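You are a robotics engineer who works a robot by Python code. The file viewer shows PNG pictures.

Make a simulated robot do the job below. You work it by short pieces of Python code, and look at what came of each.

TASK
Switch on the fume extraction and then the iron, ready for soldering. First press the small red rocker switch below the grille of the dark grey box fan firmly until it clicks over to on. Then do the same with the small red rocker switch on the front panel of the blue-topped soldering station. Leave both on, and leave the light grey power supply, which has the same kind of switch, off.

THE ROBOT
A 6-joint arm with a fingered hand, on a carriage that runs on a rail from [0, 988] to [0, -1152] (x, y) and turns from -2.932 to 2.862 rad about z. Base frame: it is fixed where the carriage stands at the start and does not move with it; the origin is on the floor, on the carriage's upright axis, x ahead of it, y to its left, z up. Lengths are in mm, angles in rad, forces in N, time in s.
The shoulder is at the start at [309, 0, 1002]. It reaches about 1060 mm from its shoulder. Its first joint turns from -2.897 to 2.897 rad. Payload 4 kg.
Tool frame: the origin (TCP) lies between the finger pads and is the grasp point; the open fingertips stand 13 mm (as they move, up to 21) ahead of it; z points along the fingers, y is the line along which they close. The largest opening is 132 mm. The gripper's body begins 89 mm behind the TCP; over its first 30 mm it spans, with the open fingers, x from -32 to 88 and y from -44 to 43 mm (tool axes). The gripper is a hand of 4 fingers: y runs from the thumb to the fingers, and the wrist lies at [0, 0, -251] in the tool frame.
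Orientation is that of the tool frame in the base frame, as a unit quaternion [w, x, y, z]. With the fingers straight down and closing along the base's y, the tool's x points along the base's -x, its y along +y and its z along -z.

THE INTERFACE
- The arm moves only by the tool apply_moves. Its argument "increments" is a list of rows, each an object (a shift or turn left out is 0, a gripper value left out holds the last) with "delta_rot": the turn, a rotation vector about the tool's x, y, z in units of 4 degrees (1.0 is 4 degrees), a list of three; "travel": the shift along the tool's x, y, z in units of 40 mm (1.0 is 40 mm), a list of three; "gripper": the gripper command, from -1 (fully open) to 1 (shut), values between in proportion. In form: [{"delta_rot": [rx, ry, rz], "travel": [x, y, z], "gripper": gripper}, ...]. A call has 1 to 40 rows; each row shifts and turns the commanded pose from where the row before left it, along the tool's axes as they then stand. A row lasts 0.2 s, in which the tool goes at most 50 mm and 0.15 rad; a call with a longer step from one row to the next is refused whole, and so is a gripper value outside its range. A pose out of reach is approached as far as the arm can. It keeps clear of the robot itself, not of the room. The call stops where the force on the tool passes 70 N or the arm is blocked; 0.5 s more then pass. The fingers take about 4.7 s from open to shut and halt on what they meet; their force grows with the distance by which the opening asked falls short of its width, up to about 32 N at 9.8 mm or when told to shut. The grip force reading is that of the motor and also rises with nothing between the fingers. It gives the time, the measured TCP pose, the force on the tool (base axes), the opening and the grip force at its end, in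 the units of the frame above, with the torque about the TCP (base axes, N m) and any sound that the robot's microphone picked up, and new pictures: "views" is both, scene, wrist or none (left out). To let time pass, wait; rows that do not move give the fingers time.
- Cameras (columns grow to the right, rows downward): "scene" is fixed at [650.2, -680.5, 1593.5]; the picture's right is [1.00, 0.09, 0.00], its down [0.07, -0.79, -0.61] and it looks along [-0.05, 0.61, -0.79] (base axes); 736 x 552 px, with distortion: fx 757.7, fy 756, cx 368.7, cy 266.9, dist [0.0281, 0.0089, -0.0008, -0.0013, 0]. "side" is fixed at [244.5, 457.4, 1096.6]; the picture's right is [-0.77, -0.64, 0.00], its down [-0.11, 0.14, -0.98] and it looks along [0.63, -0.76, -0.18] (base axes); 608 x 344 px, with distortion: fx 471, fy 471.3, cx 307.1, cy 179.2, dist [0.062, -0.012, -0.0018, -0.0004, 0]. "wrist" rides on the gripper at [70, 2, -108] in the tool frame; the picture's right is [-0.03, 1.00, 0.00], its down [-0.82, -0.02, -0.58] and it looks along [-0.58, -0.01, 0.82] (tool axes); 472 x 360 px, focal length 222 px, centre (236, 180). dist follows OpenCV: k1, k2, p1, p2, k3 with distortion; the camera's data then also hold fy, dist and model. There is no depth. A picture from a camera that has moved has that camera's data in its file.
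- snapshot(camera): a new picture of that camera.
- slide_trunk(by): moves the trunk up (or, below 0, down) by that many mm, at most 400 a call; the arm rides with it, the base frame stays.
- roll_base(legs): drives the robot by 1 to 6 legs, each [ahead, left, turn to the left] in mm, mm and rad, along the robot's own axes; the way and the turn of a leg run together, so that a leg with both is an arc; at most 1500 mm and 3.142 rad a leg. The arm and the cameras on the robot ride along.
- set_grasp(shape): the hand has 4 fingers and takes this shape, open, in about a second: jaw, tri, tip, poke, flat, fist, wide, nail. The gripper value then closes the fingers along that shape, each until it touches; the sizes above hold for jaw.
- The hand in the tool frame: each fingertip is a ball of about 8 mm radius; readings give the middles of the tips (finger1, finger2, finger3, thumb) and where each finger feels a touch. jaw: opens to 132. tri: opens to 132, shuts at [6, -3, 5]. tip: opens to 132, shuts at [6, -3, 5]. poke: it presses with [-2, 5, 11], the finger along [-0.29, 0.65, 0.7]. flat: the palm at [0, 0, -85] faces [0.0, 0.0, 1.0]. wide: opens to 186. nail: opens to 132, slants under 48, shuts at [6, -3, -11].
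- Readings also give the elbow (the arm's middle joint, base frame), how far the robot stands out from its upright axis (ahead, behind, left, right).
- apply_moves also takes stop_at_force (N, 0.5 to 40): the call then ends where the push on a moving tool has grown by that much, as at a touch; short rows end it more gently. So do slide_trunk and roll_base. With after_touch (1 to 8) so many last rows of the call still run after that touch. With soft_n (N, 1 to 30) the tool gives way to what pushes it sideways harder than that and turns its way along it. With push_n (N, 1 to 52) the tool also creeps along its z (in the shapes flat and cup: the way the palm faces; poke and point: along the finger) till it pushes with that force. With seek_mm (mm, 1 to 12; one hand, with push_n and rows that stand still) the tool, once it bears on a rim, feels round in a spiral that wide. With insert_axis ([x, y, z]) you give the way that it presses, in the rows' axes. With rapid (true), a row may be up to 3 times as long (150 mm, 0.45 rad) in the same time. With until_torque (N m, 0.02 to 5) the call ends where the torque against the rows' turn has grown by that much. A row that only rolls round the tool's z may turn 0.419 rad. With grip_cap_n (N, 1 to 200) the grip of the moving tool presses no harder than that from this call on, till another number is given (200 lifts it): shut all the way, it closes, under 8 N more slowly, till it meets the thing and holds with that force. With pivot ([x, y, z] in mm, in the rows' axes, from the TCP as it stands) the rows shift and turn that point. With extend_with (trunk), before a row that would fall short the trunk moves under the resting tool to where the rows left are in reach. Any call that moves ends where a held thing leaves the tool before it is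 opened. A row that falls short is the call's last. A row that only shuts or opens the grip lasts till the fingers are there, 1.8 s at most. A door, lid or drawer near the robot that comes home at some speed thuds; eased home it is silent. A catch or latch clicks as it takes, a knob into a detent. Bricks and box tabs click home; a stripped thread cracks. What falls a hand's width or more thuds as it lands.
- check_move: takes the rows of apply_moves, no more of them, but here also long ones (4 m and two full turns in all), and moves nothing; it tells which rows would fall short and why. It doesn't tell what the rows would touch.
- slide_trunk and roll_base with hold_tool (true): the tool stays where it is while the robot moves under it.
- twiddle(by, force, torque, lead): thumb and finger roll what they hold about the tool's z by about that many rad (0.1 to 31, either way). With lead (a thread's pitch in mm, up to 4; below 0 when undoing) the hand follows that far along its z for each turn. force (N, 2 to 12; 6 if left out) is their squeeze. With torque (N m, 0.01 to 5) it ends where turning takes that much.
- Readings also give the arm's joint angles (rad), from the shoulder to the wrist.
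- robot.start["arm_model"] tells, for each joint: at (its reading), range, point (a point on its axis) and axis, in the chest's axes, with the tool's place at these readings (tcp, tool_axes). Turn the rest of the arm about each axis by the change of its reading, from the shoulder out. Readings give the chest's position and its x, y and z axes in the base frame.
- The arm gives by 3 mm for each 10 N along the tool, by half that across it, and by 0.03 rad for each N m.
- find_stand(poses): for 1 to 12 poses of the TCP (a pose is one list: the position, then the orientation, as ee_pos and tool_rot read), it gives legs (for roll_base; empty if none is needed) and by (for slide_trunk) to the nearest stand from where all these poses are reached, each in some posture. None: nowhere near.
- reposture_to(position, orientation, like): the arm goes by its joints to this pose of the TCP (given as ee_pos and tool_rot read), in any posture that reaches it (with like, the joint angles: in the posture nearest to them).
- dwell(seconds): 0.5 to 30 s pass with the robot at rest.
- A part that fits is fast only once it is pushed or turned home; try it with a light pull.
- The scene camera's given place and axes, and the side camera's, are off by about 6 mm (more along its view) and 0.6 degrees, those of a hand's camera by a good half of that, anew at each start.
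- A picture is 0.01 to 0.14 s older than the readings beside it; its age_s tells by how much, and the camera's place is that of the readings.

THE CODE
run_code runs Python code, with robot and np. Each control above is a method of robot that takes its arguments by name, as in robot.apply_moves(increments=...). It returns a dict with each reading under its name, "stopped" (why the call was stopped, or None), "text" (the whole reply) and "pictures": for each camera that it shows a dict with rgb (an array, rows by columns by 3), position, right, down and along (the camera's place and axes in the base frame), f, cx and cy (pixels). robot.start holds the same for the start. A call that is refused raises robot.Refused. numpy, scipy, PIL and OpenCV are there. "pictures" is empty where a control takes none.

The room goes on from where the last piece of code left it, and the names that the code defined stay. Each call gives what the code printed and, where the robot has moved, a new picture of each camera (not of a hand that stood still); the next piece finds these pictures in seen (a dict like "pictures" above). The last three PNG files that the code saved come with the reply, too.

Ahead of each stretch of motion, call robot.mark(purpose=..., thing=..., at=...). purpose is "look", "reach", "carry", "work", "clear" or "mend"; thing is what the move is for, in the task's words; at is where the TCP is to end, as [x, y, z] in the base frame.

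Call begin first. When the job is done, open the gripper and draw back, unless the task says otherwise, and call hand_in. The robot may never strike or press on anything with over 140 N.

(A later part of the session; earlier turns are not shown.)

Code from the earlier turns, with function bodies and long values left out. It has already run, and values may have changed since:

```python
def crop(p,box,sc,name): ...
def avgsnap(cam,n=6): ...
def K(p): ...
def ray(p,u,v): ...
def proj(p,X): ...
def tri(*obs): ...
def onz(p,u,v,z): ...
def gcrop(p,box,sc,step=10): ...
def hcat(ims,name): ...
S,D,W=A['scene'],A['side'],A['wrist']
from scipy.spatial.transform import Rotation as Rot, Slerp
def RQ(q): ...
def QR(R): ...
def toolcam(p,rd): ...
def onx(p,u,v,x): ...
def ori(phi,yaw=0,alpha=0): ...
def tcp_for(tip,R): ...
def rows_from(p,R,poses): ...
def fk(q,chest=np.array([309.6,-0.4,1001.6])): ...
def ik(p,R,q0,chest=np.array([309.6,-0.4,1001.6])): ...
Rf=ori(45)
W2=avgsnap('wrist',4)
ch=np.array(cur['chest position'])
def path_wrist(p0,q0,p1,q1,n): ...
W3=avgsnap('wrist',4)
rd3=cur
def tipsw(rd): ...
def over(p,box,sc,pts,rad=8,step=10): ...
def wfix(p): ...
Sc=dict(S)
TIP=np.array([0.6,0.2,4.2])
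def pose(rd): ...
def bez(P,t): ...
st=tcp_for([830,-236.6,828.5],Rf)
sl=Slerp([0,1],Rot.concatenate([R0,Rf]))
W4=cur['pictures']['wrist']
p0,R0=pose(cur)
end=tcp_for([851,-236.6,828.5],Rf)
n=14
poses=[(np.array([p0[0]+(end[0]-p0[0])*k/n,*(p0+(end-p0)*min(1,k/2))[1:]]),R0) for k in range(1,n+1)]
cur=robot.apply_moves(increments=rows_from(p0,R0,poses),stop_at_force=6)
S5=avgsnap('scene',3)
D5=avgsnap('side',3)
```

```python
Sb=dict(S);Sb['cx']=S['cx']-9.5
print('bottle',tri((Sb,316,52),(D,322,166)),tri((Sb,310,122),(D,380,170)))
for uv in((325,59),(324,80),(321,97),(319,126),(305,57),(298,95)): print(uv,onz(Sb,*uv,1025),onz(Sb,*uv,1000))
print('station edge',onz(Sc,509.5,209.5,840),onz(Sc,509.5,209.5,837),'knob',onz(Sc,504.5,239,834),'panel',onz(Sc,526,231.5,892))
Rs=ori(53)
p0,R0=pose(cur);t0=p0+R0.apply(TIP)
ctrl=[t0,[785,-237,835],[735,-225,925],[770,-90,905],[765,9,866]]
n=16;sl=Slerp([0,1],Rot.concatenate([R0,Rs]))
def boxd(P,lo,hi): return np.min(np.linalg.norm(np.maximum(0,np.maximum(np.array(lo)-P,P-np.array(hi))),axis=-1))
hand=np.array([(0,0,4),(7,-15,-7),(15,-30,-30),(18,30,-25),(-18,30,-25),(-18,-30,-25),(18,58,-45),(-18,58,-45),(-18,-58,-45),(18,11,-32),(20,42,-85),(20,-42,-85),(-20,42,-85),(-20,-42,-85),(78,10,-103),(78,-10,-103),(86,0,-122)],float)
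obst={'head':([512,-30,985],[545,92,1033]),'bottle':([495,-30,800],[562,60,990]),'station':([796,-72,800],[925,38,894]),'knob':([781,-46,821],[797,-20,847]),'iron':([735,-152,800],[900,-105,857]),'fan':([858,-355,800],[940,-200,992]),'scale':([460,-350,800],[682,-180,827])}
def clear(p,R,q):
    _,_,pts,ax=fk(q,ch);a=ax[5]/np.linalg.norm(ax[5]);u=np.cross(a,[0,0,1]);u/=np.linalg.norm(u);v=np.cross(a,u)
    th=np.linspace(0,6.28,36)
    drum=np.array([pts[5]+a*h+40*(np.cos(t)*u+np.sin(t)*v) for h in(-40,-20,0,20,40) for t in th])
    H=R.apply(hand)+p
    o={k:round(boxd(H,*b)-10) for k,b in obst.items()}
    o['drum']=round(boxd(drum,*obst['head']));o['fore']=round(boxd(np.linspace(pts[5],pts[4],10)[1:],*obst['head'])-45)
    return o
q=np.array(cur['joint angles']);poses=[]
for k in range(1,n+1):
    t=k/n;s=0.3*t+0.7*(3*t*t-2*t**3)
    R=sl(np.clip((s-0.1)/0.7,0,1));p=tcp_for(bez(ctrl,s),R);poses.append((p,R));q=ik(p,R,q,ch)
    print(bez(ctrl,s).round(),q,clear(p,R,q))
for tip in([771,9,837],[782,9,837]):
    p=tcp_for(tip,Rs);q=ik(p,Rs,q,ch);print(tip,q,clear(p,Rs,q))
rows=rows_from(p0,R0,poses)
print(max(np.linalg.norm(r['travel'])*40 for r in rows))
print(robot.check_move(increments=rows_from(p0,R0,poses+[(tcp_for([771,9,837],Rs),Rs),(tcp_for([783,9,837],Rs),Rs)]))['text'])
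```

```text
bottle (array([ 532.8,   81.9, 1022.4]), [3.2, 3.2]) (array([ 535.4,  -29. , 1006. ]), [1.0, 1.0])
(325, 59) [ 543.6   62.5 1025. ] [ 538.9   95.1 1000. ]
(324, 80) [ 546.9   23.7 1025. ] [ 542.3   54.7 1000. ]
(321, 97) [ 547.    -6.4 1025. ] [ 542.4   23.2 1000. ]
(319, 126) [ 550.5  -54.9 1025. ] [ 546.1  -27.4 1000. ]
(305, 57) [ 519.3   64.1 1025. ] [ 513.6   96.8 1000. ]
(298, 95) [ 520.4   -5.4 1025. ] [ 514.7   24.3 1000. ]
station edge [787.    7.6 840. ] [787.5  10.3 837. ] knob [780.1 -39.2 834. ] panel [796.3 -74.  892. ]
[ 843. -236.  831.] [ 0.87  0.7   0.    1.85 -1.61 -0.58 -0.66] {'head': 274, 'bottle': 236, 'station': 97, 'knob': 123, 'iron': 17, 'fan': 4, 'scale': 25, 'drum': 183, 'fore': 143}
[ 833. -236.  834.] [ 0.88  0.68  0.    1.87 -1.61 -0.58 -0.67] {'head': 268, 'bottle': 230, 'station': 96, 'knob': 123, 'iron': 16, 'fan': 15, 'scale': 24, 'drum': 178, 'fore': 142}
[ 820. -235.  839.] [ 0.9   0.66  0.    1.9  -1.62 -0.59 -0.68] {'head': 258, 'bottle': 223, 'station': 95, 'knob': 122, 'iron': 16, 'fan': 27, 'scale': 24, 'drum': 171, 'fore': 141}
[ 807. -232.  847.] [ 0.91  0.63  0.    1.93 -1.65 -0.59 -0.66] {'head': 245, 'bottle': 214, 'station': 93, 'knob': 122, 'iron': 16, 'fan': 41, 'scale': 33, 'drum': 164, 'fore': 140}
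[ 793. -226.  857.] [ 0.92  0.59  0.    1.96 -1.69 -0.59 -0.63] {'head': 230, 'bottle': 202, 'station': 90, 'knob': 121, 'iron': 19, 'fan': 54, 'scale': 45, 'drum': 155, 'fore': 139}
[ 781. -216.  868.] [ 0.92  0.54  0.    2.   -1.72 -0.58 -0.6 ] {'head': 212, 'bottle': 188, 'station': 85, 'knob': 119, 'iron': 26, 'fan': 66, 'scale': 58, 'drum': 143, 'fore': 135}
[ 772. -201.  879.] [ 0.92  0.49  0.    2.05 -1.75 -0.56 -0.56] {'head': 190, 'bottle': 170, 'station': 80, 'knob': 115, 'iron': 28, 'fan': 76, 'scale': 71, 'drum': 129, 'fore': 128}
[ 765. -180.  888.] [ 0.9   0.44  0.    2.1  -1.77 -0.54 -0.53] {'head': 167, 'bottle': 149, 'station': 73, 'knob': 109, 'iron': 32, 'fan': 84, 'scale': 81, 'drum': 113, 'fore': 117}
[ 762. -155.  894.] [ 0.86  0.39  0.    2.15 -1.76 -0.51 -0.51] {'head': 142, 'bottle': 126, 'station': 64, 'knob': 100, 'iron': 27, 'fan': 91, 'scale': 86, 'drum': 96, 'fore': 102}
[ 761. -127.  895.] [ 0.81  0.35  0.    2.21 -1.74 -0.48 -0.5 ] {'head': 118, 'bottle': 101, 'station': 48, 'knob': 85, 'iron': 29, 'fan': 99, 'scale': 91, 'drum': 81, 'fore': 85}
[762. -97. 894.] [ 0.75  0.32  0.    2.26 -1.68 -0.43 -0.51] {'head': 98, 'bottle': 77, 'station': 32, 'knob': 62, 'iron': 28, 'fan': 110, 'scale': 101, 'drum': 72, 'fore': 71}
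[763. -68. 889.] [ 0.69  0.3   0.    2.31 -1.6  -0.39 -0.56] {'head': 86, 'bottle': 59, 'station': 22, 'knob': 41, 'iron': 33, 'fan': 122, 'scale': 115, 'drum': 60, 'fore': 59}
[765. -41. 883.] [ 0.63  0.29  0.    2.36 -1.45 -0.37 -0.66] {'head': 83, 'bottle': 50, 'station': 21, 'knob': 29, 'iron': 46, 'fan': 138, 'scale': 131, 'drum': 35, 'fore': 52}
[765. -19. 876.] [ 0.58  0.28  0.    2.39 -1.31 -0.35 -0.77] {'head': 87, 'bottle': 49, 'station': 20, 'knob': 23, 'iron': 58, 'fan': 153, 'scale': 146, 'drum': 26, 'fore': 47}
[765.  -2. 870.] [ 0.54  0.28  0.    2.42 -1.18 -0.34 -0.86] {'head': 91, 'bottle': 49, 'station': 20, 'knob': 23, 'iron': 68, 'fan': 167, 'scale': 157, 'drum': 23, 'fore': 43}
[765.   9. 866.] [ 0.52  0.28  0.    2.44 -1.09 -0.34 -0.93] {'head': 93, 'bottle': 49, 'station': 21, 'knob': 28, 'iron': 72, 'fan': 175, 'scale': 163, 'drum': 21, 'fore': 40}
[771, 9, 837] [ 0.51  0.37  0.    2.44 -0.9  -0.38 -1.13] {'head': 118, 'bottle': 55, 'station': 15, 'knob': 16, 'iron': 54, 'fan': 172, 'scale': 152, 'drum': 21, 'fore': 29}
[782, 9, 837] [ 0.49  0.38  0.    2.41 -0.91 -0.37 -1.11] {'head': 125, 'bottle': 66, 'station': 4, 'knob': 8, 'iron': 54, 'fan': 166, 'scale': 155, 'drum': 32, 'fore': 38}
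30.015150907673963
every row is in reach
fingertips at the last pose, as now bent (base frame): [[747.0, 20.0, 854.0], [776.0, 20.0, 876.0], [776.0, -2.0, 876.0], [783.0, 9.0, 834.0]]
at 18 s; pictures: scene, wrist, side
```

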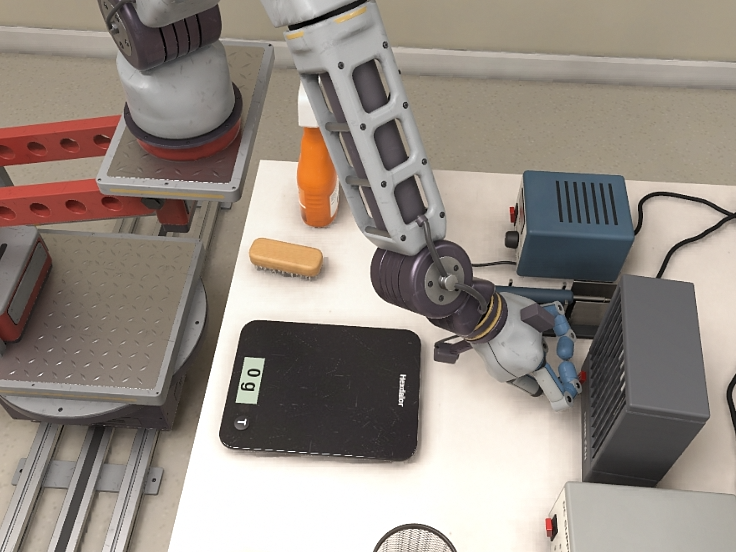

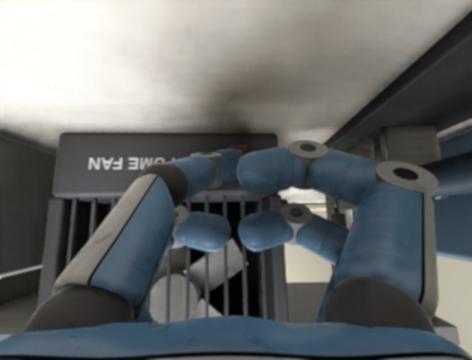

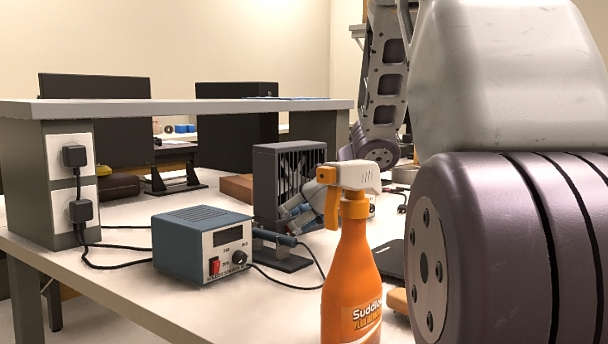

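```python
ctrl=[t0,[785,-239,833],[738,-230,928],[772,-90,912],[768,9,868]]
n=16;poses=[]
for k in range(1,n+1):
    t=k/n;s=0.3*t+0.7*(3*t*t-2*t**3)
    R=sl(np.clip((s-0.1)/0.7,0,1));poses.append((tcp_for(bez(ctrl,s),R),R))
robot.mark(purpose="reach",thing="red rocker switch of the blue-topped soldering station",at=poses[-1][0].round().tolist())
cur=robot.apply_moves(increments=rows_from(p0,R0,poses))
print(cur['text'],tipsw(cur))
W6=avgsnap('wrist',2);S6=avgsnap('scene',1);D6=avgsnap('side',1);rd6=cur
tw=tipsw(cur)
over(W6,(150,100,290,200),8,tw).save('a.png')
over(S6,(470,140,540,260),8,tw).save('b.png')
over(D6,(185,205,275,295),10,tw).save('c.png')
```

```text
clock: 22.4
ee_pos: [764.6, 7.9, 869.5]
tool_rot: [0.319, 0.001, 0.948, -0.002]
contact_force: [1.0, 1.2, 1.0]
ft_torque: [0.0, 0.0, 0.01]
opening: 0.0
grasp_force: 0.1
shape: poke
fingertips: [[17.8, 10.9, -32.9], [-18.1, 11.6, -33.5], [-18.3, -11.3, -32.9], [0.3, 0.0, 4.6]]
joint angles: [0.513, 0.29, 0.0, 2.428, -1.089, -0.335, -0.927]
elbow: [447.8, 105.3, 1396.0]
joints allow a turn about the tool's z of: [3.84, -2.094]
trunk travel left (down, up): [-316.0, 312.0]
robot x, y, heading: [1.4, 178.8, -0.001]
stands out: [782.0, 300.0, 1037.0, 1563.0]
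chest position: [309.2, 181.0, 1003.0]
chest axes: [[1.0, 0.0001, 0.0], [-0.0001, 1.0, 0.0], [0.0, 0.0, 1.0]] [[730.57  18.96 884.91]
 [758.8   19.64 907.09]
 [759.25  -3.27 906.81]
 [767.14   7.88 865.65]]
at 23 s; pictures: scene, wrist, side, a.png, b.png, c.png
```

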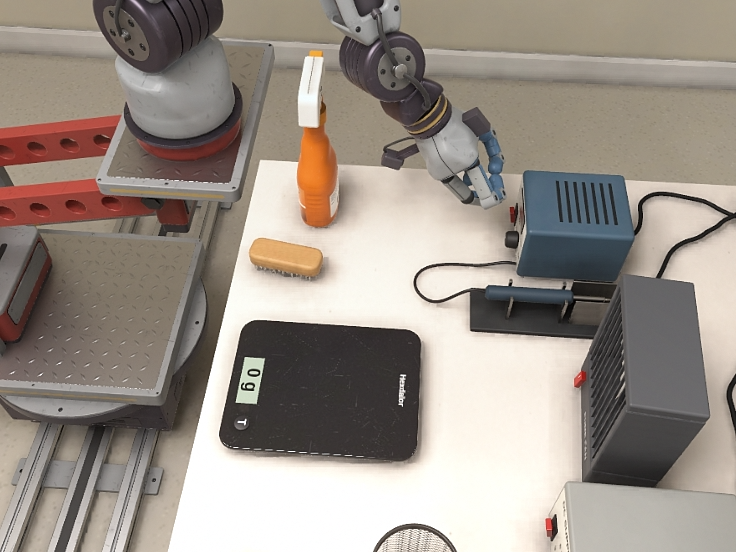

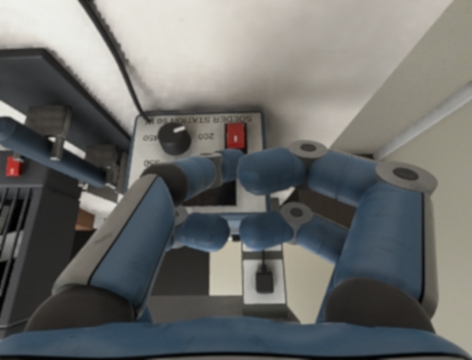

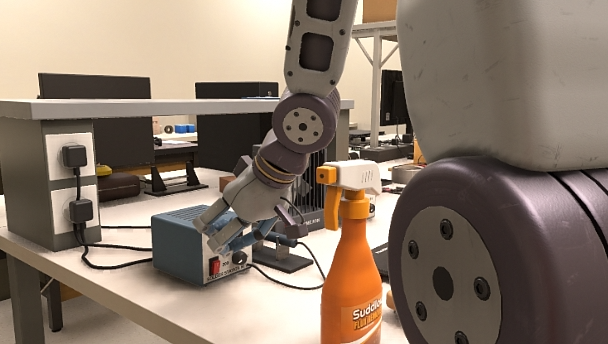

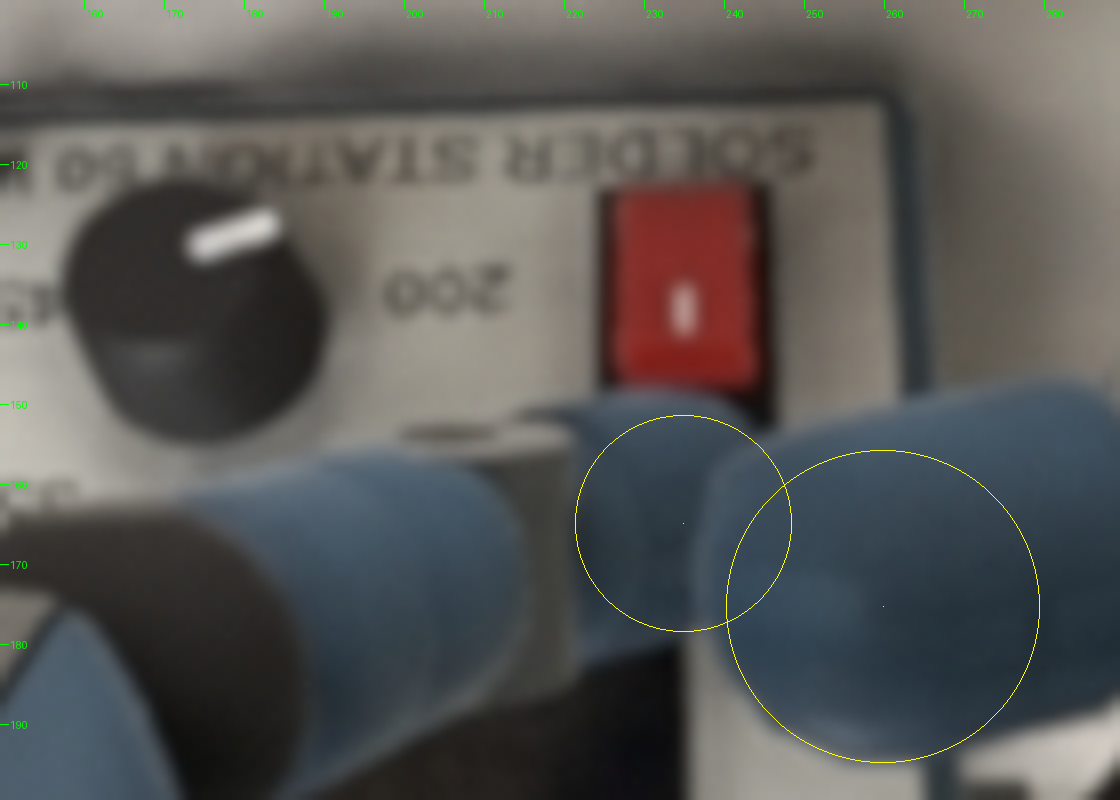

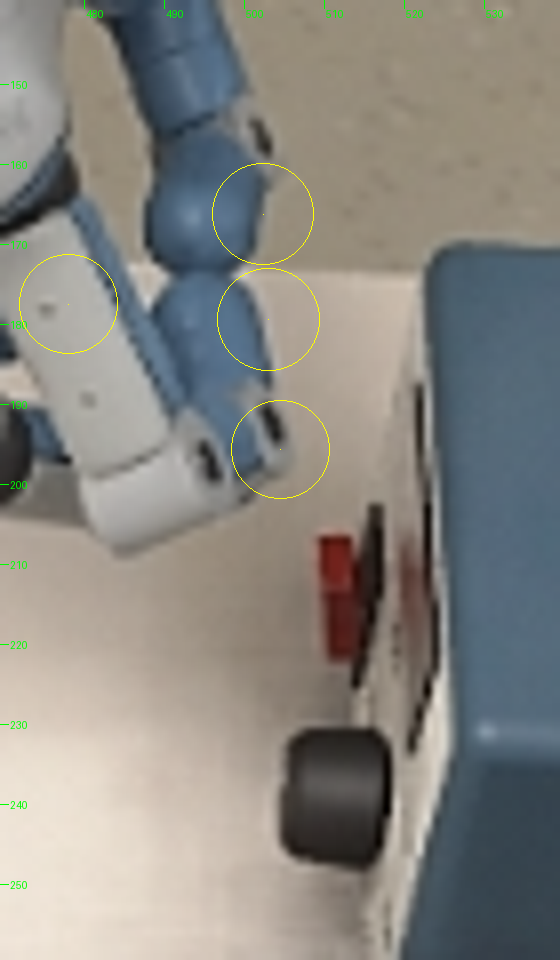

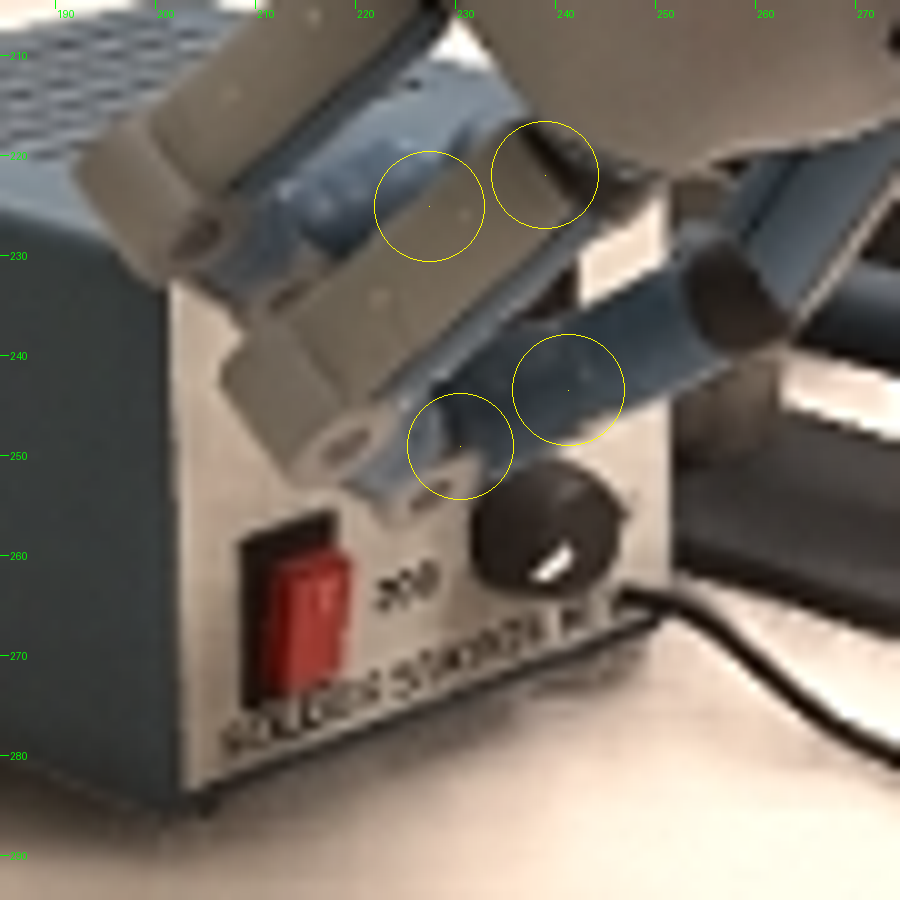

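```python
W6c=dict(W6);W6c['position']=np.array(W6['position'])+0.6*np.array(W6['down'])
print('top edge',tri((W6c,235,142.5),(Sc,509.5,209.5)),tri((W6c,235,142.5),(D,216.8,261)))
print('bottom edge',tri((W6c,235,122.7),(Sc,510.3,219)),tri((W6c,235,122.7),(D,215.5,273)))
print('I',onx(W6c,235,138,789),'edges',onx(W6c,226,140,788),onx(W6c,244.3,140,788))
print('knob',tri((W6c,171.5,132.5),(Sc,504.5,239)))
# knuckle discs as a ruler: where the scene camera sees them against where they are in the tool frame
for rd,obs in((rd3,[(531.8,317.7),(534.8,368.2)]),(rd6,[(502,156),(503.7,192.5)])):
    p,R=pose(rd)
    print(np.array(obs)-proj(S,R.apply([(-28.5,30,-25.5),(-28.5,-30,-25.5)])+p))
print(np.array([(571.8,334.2),(577,385)])-proj(S,RQ([0.383,-0.002,0.924,0.002]).apply([(-28.5,30,-25.5),(-28.5,-30,-25.5)])+[847.6,-236.4,833.6]))
```

```text
top edge (array([787. ,   7.3, 840.9]), [0.4, 0.4]) (array([799.4,   7.5, 837.4]), [2.2, 2.2])
bottom edge (array([791.1,   7.4, 822.1]), [0.5, 0.5]) (array([803. ,   7.7, 817.3]), [1.9, 1.9])
I [789.    7.6 836.6] edges [788.    1.1 838.6] [788.   14.3 839. ]
knob (array([781. , -37.7, 834.2]), [1.5, 1.5])
[[-10.67  -2.08]
 [-10.37   0.78]]
[[-10.48  -0.82]
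 [ -9.91   1.73]]
[[-11.58  -2.6 ]
 [-11.41   0.77]]
at 23 s; pictures: none, as the robot has not moved
```

```python
TIP=np.array([0.3,-0.2,4.6])
p0,R0=pose(cur)
st=tcp_for([772,7.8,837.3],Rs)
poses=[(bez([p0,st+[-5,0,1],st],t),R0) for t in (0.15,0.38,0.62,0.84,1)]
robot.mark(purpose="reach",thing="red rocker switch of the blue-topped soldering station",at=st.round().tolist())
cur=robot.apply_moves(increments=rows_from(p0,R0,poses))
print(cur['stopped'],cur['contact_force'],tipsw(cur)[3])
p0,R0=pose(cur)
end=tcp_for([783,7.8,837],Rs)
if cur['stopped'] is None and np.linalg.norm(p0-st)<4:
    n=7
    poses=[(np.array([p0[0]+(end[0]-p0[0])*k/n,*(p0+(end-p0)*0.7*min(1,k/2))[1:]]),R0) for k in range(1,n+1)]
    robot.mark(purpose="work",thing="red rocker switch of the blue-topped soldering station",at=end.round().tolist())
    cur=robot.apply_moves(increments=rows_from(p0,R0,poses),stop_at_force=5)
    print(cur['text'],tipsw(cur)[3])
S7=avgsnap('scene',1);D7=avgsnap('side',1)
hcat([gcrop(S,(480,160,560,285),8),gcrop(S7,(480,160,560,285),8)],'a.png')
hcat([gcrop(D,(185,205,265,295),8),gcrop(D7,(185,205,265,295),8)],'b.png')
```

```text
None [0.6, -0.4, 0.9] [774.44   8.19 838.65]
clock: 26.8
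ee_pos: [778.5, 8.7, 840.9]
tool_rot: [0.317, 0.002, 0.949, -0.003]
contact_force: [-3.7, -1.3, -1.5]
ft_torque: [-0.01, 0.03, 0.01]
opening: 0.0
grasp_force: 0.0
shape: poke
fingertips: [[17.8, 10.9, -32.9], [-18.1, 11.6, -33.5], [-18.3, -11.3, -32.9], [1.6, 1.0, 4.8]]
touch: [-, -, -, [-6.6, 1.4, 11.1]]
joint angles: [0.494, 0.379, 0.0, 2.41, -0.901, -0.367, -1.108]
elbow: [481.3, 85.2, 1379.8]
joints allow a turn about the tool's z of: [4.014, -1.92]
trunk travel left (down, up): [-316.0, 312.0]
robot x, y, heading: [1.4, 178.8, -0.001]
stands out: [794.0, 300.0, 1037.0, 1563.0]
chest position: [309.2, 180.9, 1003.0]
chest axes: [[1.0, 0.0, 0.0001], [0.0, 1.0, 0.0], [-0.0001, 0.0, 1.0]] [780.11   9.67 836.1 ]
at 27 s; pictures: scene, wrist, side, a.png, b.png
```

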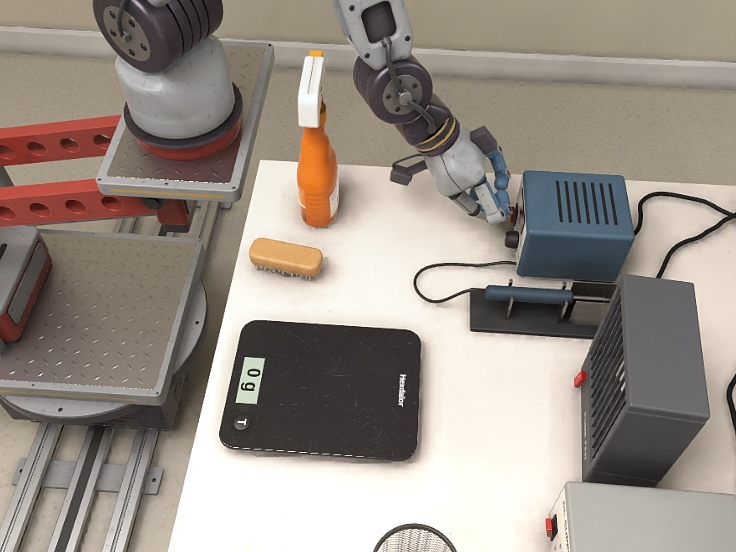

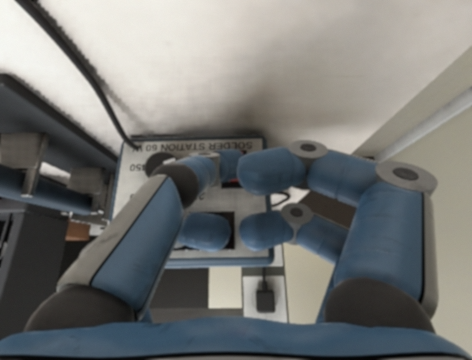

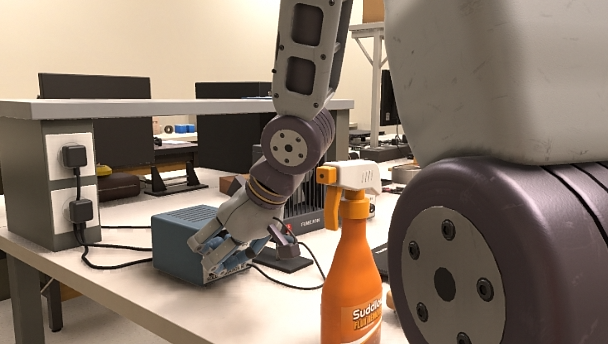

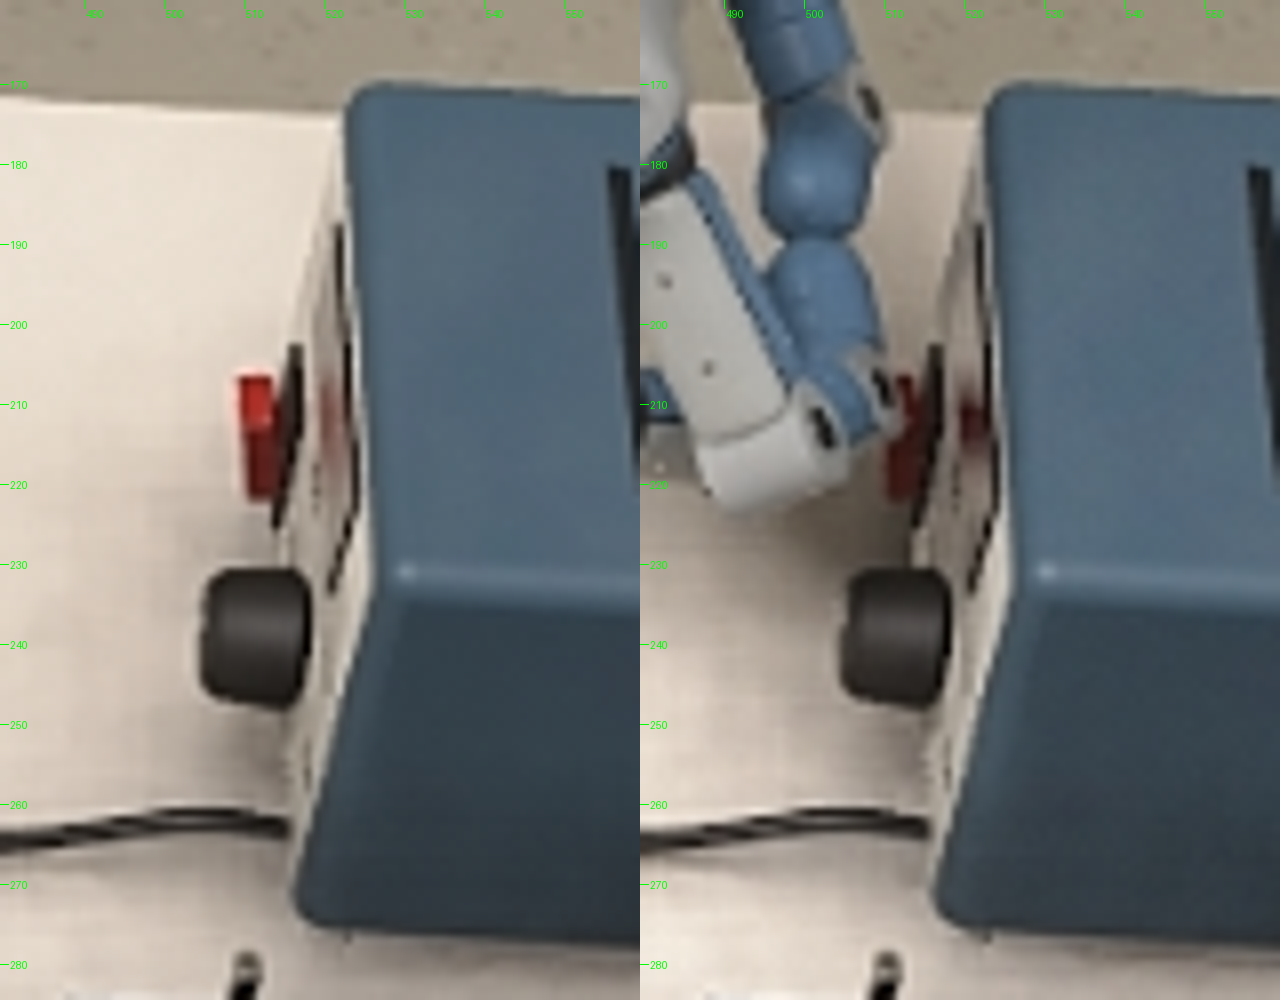

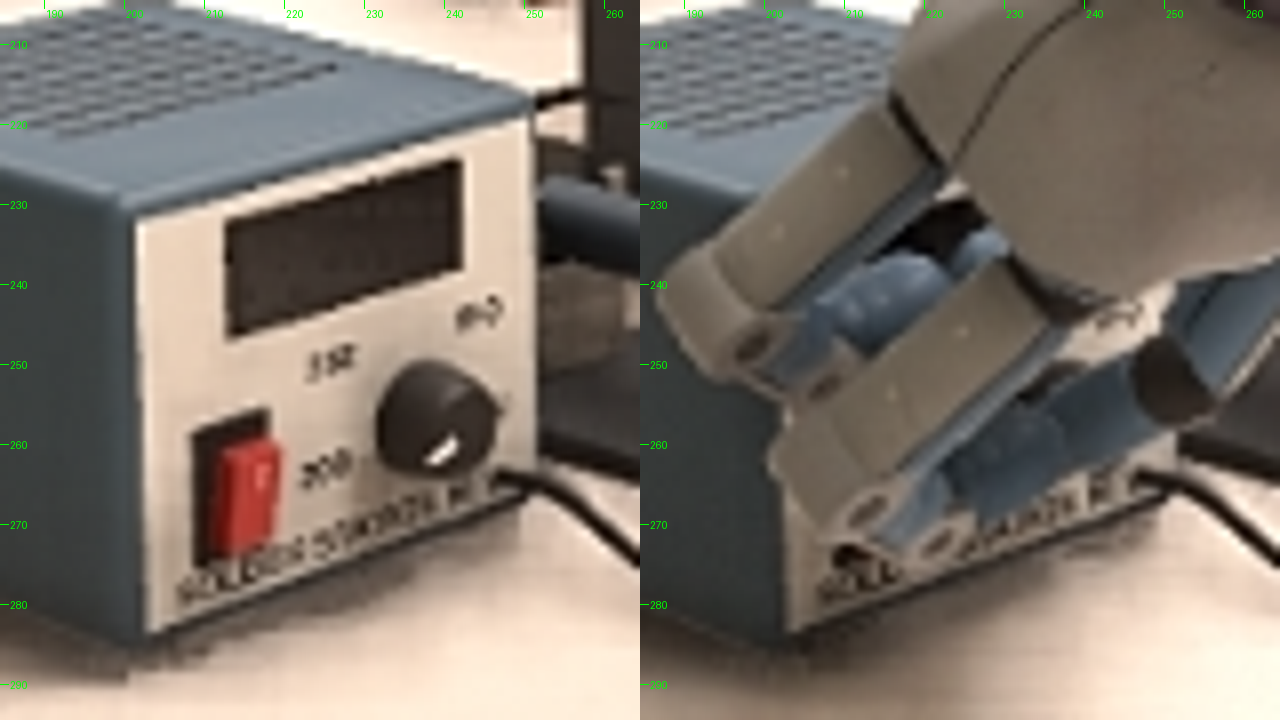

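```python
p0,R0=pose(cur)
poses=[(p0+np.array([4,0,0.5])*k/3,R0) for k in (1,2,3)]
robot.mark(purpose="work",thing="red rocker switch of the blue-topped soldering station",at=poses[-1][0].round().tolist())
cur=robot.apply_moves(increments=rows_from(p0,R0,poses),stop_at_force=8)
print(cur['text'],tipsw(cur)[3])
S7=avgsnap('scene',1);D7=avgsnap('side',1)
hcat([gcrop(S,(480,160,560,285),8),gcrop(S7,(480,160,560,285),8)],'a.png')
hcat([gcrop(D,(185,205,265,295),8),gcrop(D7,(185,205,265,295),8)],'b.png')
```

```text
clock: 28.8
ee_pos: [780.7, 9.2, 840.6]
tool_rot: [0.317, 0.002, 0.949, -0.002]
contact_force: [-8.4, 0.6, 1.6]
ft_torque: [0.02, 0.01, 0.03]
opening: 0.0
grasp_force: 0.0
shape: poke
fingertips: [[17.8, 10.9, -32.9], [-18.1, 11.6, -33.5], [-18.3, -11.3, -32.9], [0.8, -1.4, 4.0]]
touch: [-, -, -, [-6.3, 0.7, 10.7]]
joint angles: [0.49, 0.38, 0.0, 2.403, -0.911, -0.361, -1.094]
elbow: [481.9, 92.5, 1380.2]
joints allow a turn about the tool's z of: [4.014, -1.92]
trunk travel left (down, up): [-316.0, 312.0]
robot x, y, heading: [1.4, 178.9, -0.001]
stands out: [796.0, 300.0, 1037.0, 1563.0]
chest position: [309.0, 181.0, 1003.1]
chest axes: [[1.0, 0.0001, 0.0003], [-0.0001, 1.0, 0.0], [-0.0003, 0.0, 1.0]]
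heard: click [782.46   7.78 836.93]
at 29 s; pictures: scene, wrist, side, a.png, b.png
```

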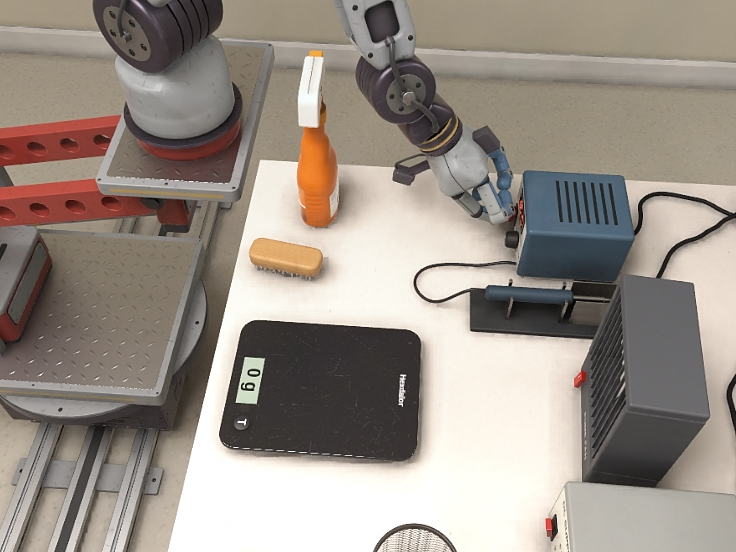

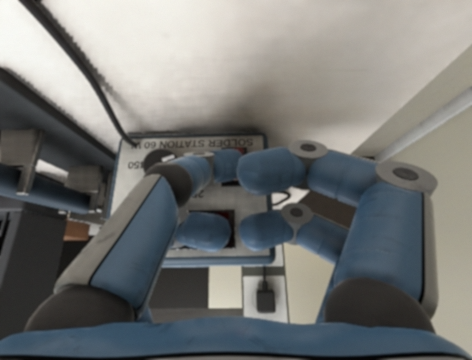

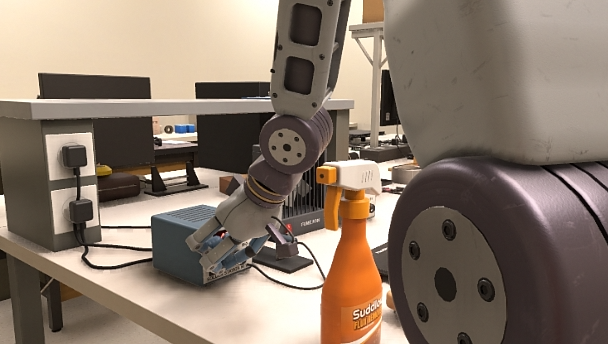

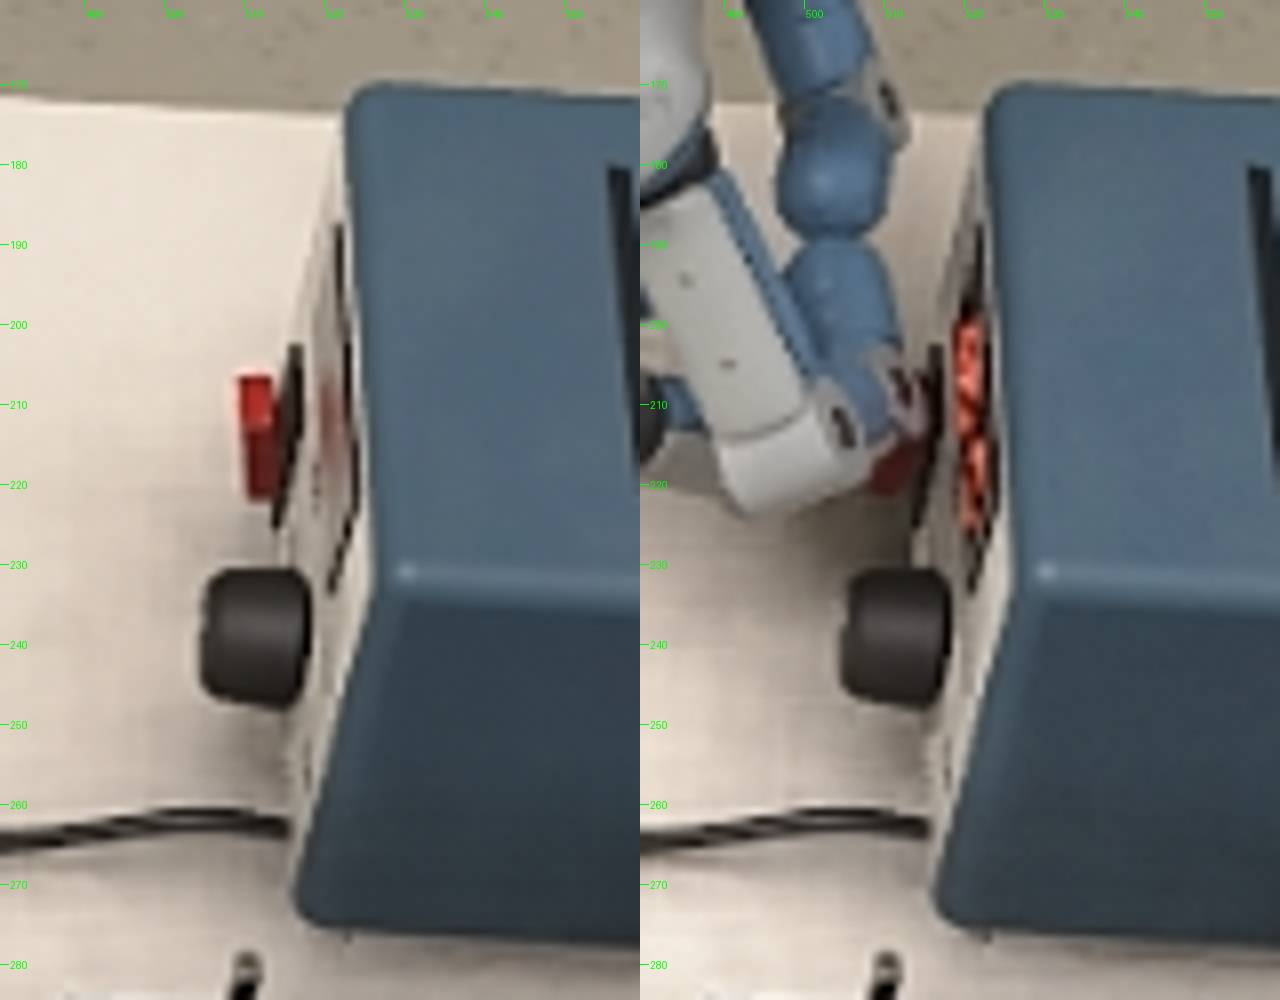

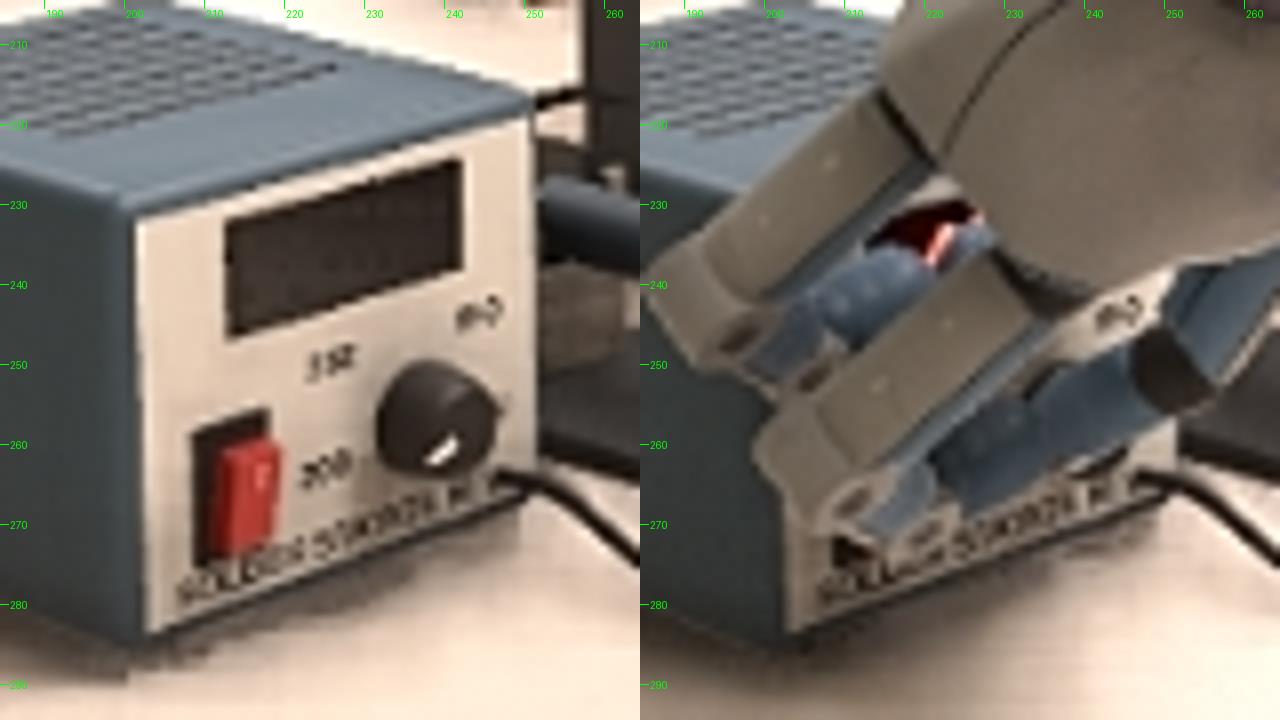

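```python
p0,R0=pose(cur);t0=p0+R0.apply(TIP)
ctrl=[t0,t0+[-28,0,0],[772,8,890],[745,8,990]]
n=10;poses=[];q=np.array(cur['joint angles']);ok=True
for k in range(1,n+1):
    t=k/n;s=0.4*t+0.6*(3*t*t-2*t**3)
    p=tcp_for(bez(ctrl,s),R0);poses.append((p,R0));q=ik(p,R0,q,ch);c=clear(p,R0,q);print(bez(ctrl,s).round(),q,c)
    ok&=c['drum']>=18 and c['head']>20
rows=rows_from(p0,R0,poses)
c=robot.check_move(increments=rows);print(c['text'],ok)
if ok and c['text'].startswith('every'):
    robot.mark(purpose="clear",thing="red rocker switch of the blue-topped soldering station",at=poses[-1][0].round().tolist())
    cur=robot.apply_moves(increments=rows);print(cur['text'])
    if cur['stopped'] is None:
        cur=robot.set_grasp(shape='jaw');print(cur['text'])
S8=avgsnap('scene',1);D8=avgsnap('side',1)
hcat([gcrop(S,(490,160,640,552),3,20),gcrop(S8,(490,160,640,552),3,20)],'a.png')
D9=avgsnap('side',1)
hcat([gcrop(D8,(185,135,335,295),5),gcrop(D9,(185,135,335,295),5)],'b.png')
```

```text
[779.   9. 837.] [ 0.49  0.37  0.    2.42 -0.89 -0.37 -1.12] {'head': 123, 'bottle': 62, 'station': 7, 'knob': 10, 'iron': 54, 'fan': 169, 'scale': 156, 'drum': 29, 'fore': 35}
[774.   9. 840.] [ 0.5   0.36  0.    2.43 -0.9  -0.37 -1.12] {'head': 117, 'bottle': 57, 'station': 12, 'knob': 14, 'iron': 56, 'fan': 171, 'scale': 155, 'drum': 24, 'fore': 32}
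[769.   9. 847.] [ 0.51  0.34  0.    2.44 -0.94 -0.36 -1.08] {'head': 109, 'bottle': 53, 'station': 17, 'knob': 18, 'iron': 59, 'fan': 174, 'scale': 155, 'drum': 20, 'fore': 31}
[766.   9. 858.] [ 0.51  0.3   0.    2.44 -1.02 -0.35 -1.  ] {'head': 98, 'bottle': 49, 'station': 20, 'knob': 25, 'iron': 67, 'fan': 175, 'scale': 159, 'drum': 19, 'fore': 36}
[764.   8. 876.] [ 0.52  0.26  0.    2.44 -1.16 -0.32 -0.86] {'head': 85, 'bottle': 47, 'station': 22, 'knob': 35, 'iron': 79, 'fan': 177, 'scale': 167, 'drum': 24, 'fore': 46}
[762.   8. 898.] [ 0.52  0.2   0.    2.43 -1.37 -0.31 -0.64] {'head': 71, 'bottle': 45, 'station': 25, 'knob': 52, 'iron': 93, 'fan': 178, 'scale': 178, 'drum': 38, 'fore': 62}
[758.   8. 924.] [ 0.52  0.13  0.    2.41 -1.63 -0.3  -0.37] {'head': 60, 'bottle': 42, 'station': 39, 'knob': 76, 'iron': 110, 'fan': 179, 'scale': 191, 'drum': 59, 'fore': 83}
[754.   8. 950.] [ 0.53  0.07  0.    2.39 -1.88 -0.32 -0.11] {'head': 55, 'bottle': 39, 'station': 61, 'knob': 101, 'iron': 129, 'fan': 182, 'scale': 206, 'drum': 81, 'fore': 105}
[749.   8. 973.] [ 0.54  0.02  0.    2.38 -2.07 -0.35  0.09] {'head': 50, 'bottle': 44, 'station': 83, 'knob': 124, 'iron': 146, 'fan': 188, 'scale': 222, 'drum': 99, 'fore': 124}
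[745.   8. 990.] [ 0.55 -0.02  0.    2.36 -2.18 -0.39  0.2 ] {'head': 46, 'bottle': 53, 'station': 99, 'knob': 141, 'iron': 160, 'fan': 194, 'scale': 233, 'drum': 112, 'fore': 139}
every row is in reach
fingertips at the last pose, as now bent (base frame): [[711.0, 18.0, 1010.0], [739.0, 18.0, 1032.0], [739.0, -4.0, 1032.0], [747.0, 2.0, 991.0]] True
clock: 33.9
ee_pos: [744.8, 7.7, 995.1]
tool_rot: [0.317, 0.002, 0.948, -0.002]
contact_force: [0.1, 0.2, -0.5]
ft_torque: [-0.01, -0.02, -0.02]
opening: 0.0
grasp_force: 0.1
shape: poke
fingertips: [[17.8, 10.9, -32.9], [-18.1, 11.6, -33.5], [-18.3, -11.3, -32.9], [0.5, 0.4, 6.0]]
joint angles: [0.546, -0.016, 0.0, 2.351, -2.185, -0.389, 0.202]
elbow: [338.1, 165.1, 1426.2]
joints allow a turn about the tool's z of: [2.793, -3.142]
trunk travel left (down, up): [-316.0, 312.0]
robot x, y, heading: [1.4, 178.8, -0.001]
stands out: [762.0, 300.0, 1037.0, 1563.0]
chest position: [309.2, 181.0, 1003.0]
chest axes: [[1.0, 0.0001, 0.0], [-0.0001, 1.0, 0.0], [0.0, 0.0, 1.0]]
clock: 34.9
ee_pos: [745.0, 7.7, 994.7]
tool_rot: [0.317, 0.002, 0.948, -0.002]
contact_force: [0.7, -0.2, -0.4]
ft_torque: [0.0, -0.01, -0.01]
opening: 127.7
grasp_force: 0.0
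shape: jaw
fingertips: [[18.0, 70.8, 5.4], [-18.2, 72.7, 5.9], [-17.9, -72.8, 6.3], [17.7, -72.2, 6.1]]
joint angles: [0.546, -0.016, 0.0, 2.351, -2.183, -0.389, 0.199]
elbow: [340.2, 166.1, 1427.4]
trunk travel left (down, up): [-316.0, 312.0]
robot x, y, heading: [1.4, 178.8, -0.001]
stands out: [775.0, 300.0, 1037.0, 1563.0]
chest position: [309.2, 181.0, 1003.0]
chest axes: [[1.0, 0.0001, 0.0], [-0.0001, 1.0, 0.0], [0.0, 0.0, 1.0]]
at 36 s; pictures: scene, wrist, side, a.png, b.png
```

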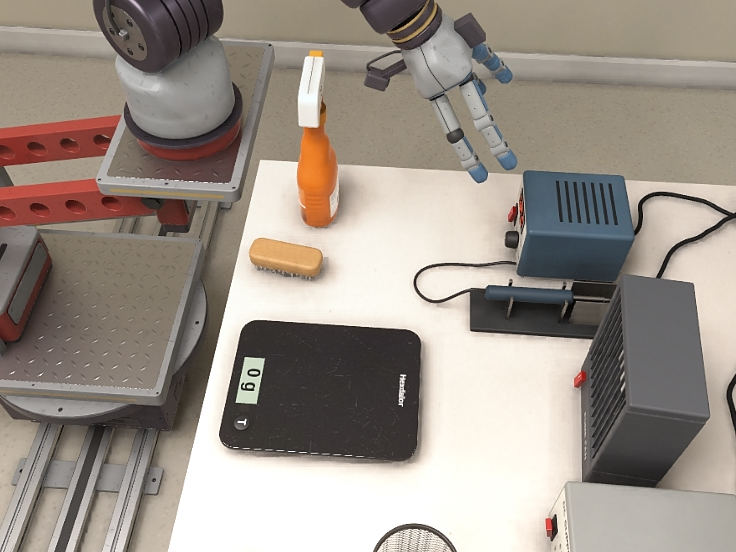

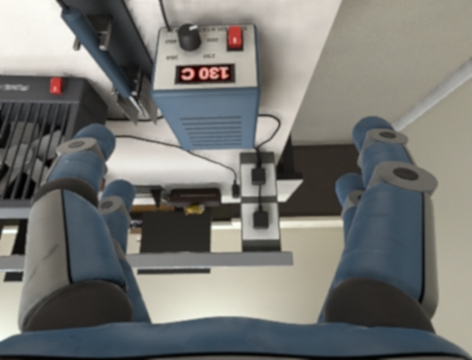

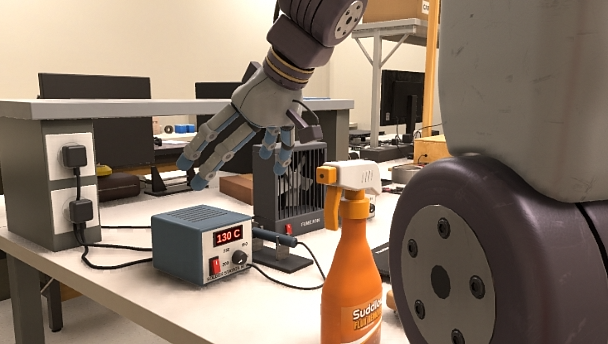

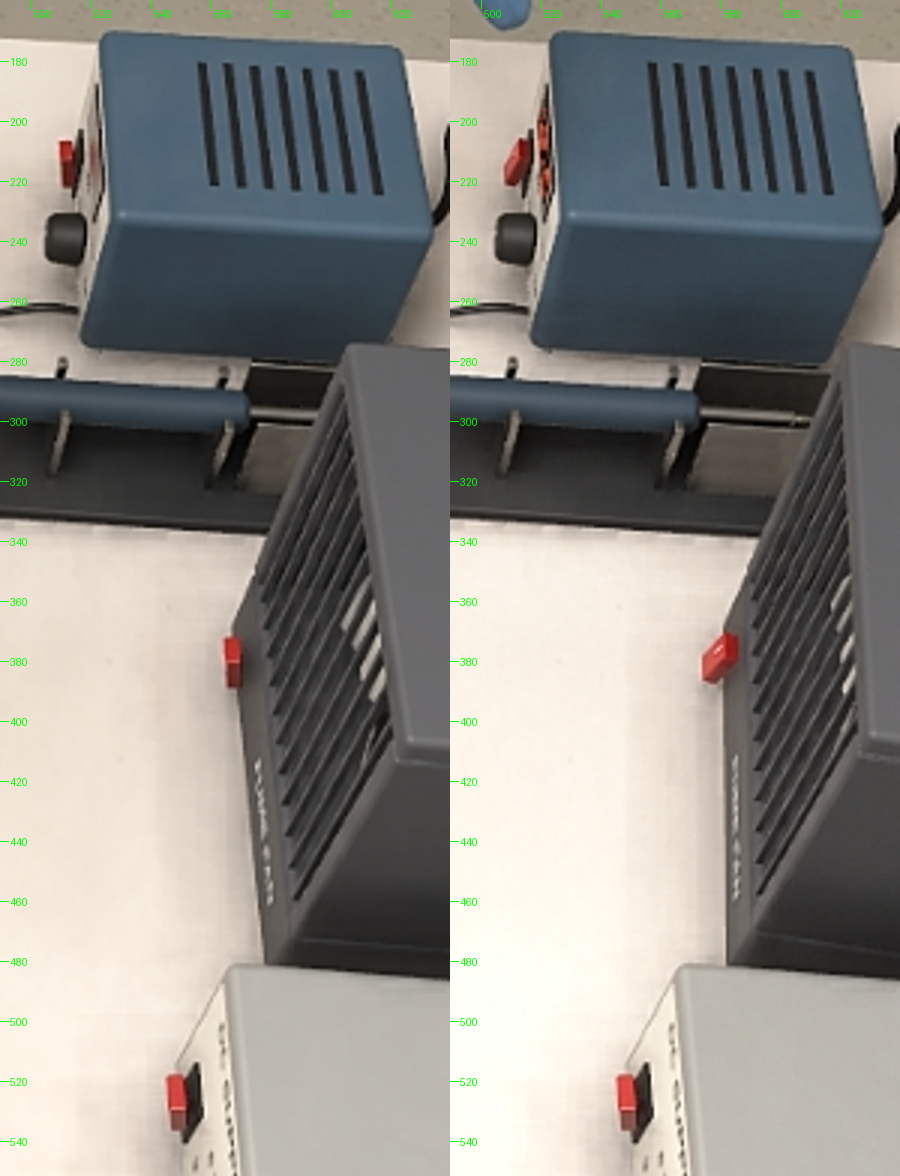

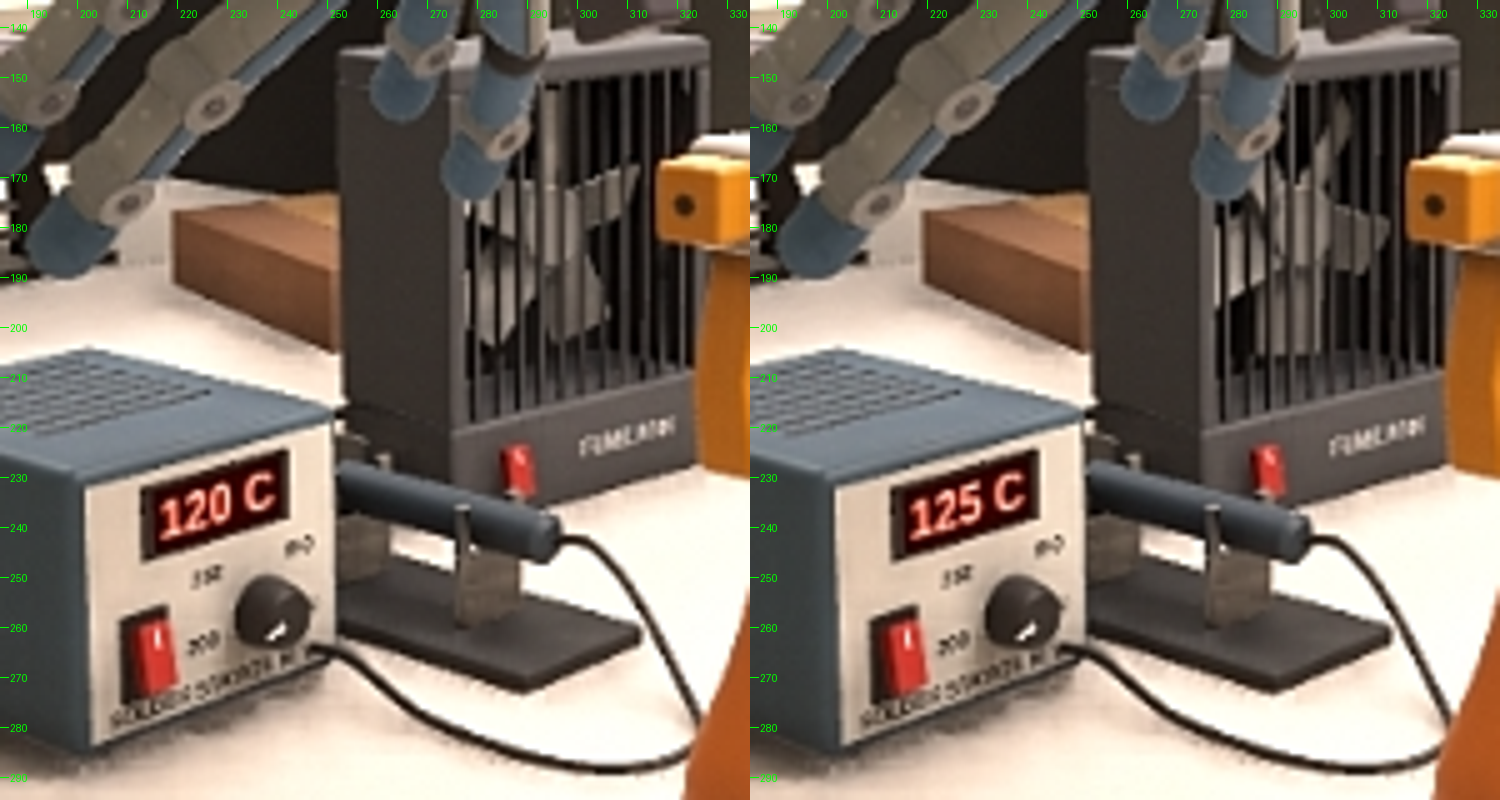

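Request:
hand_in()

```text
Handed in.
```

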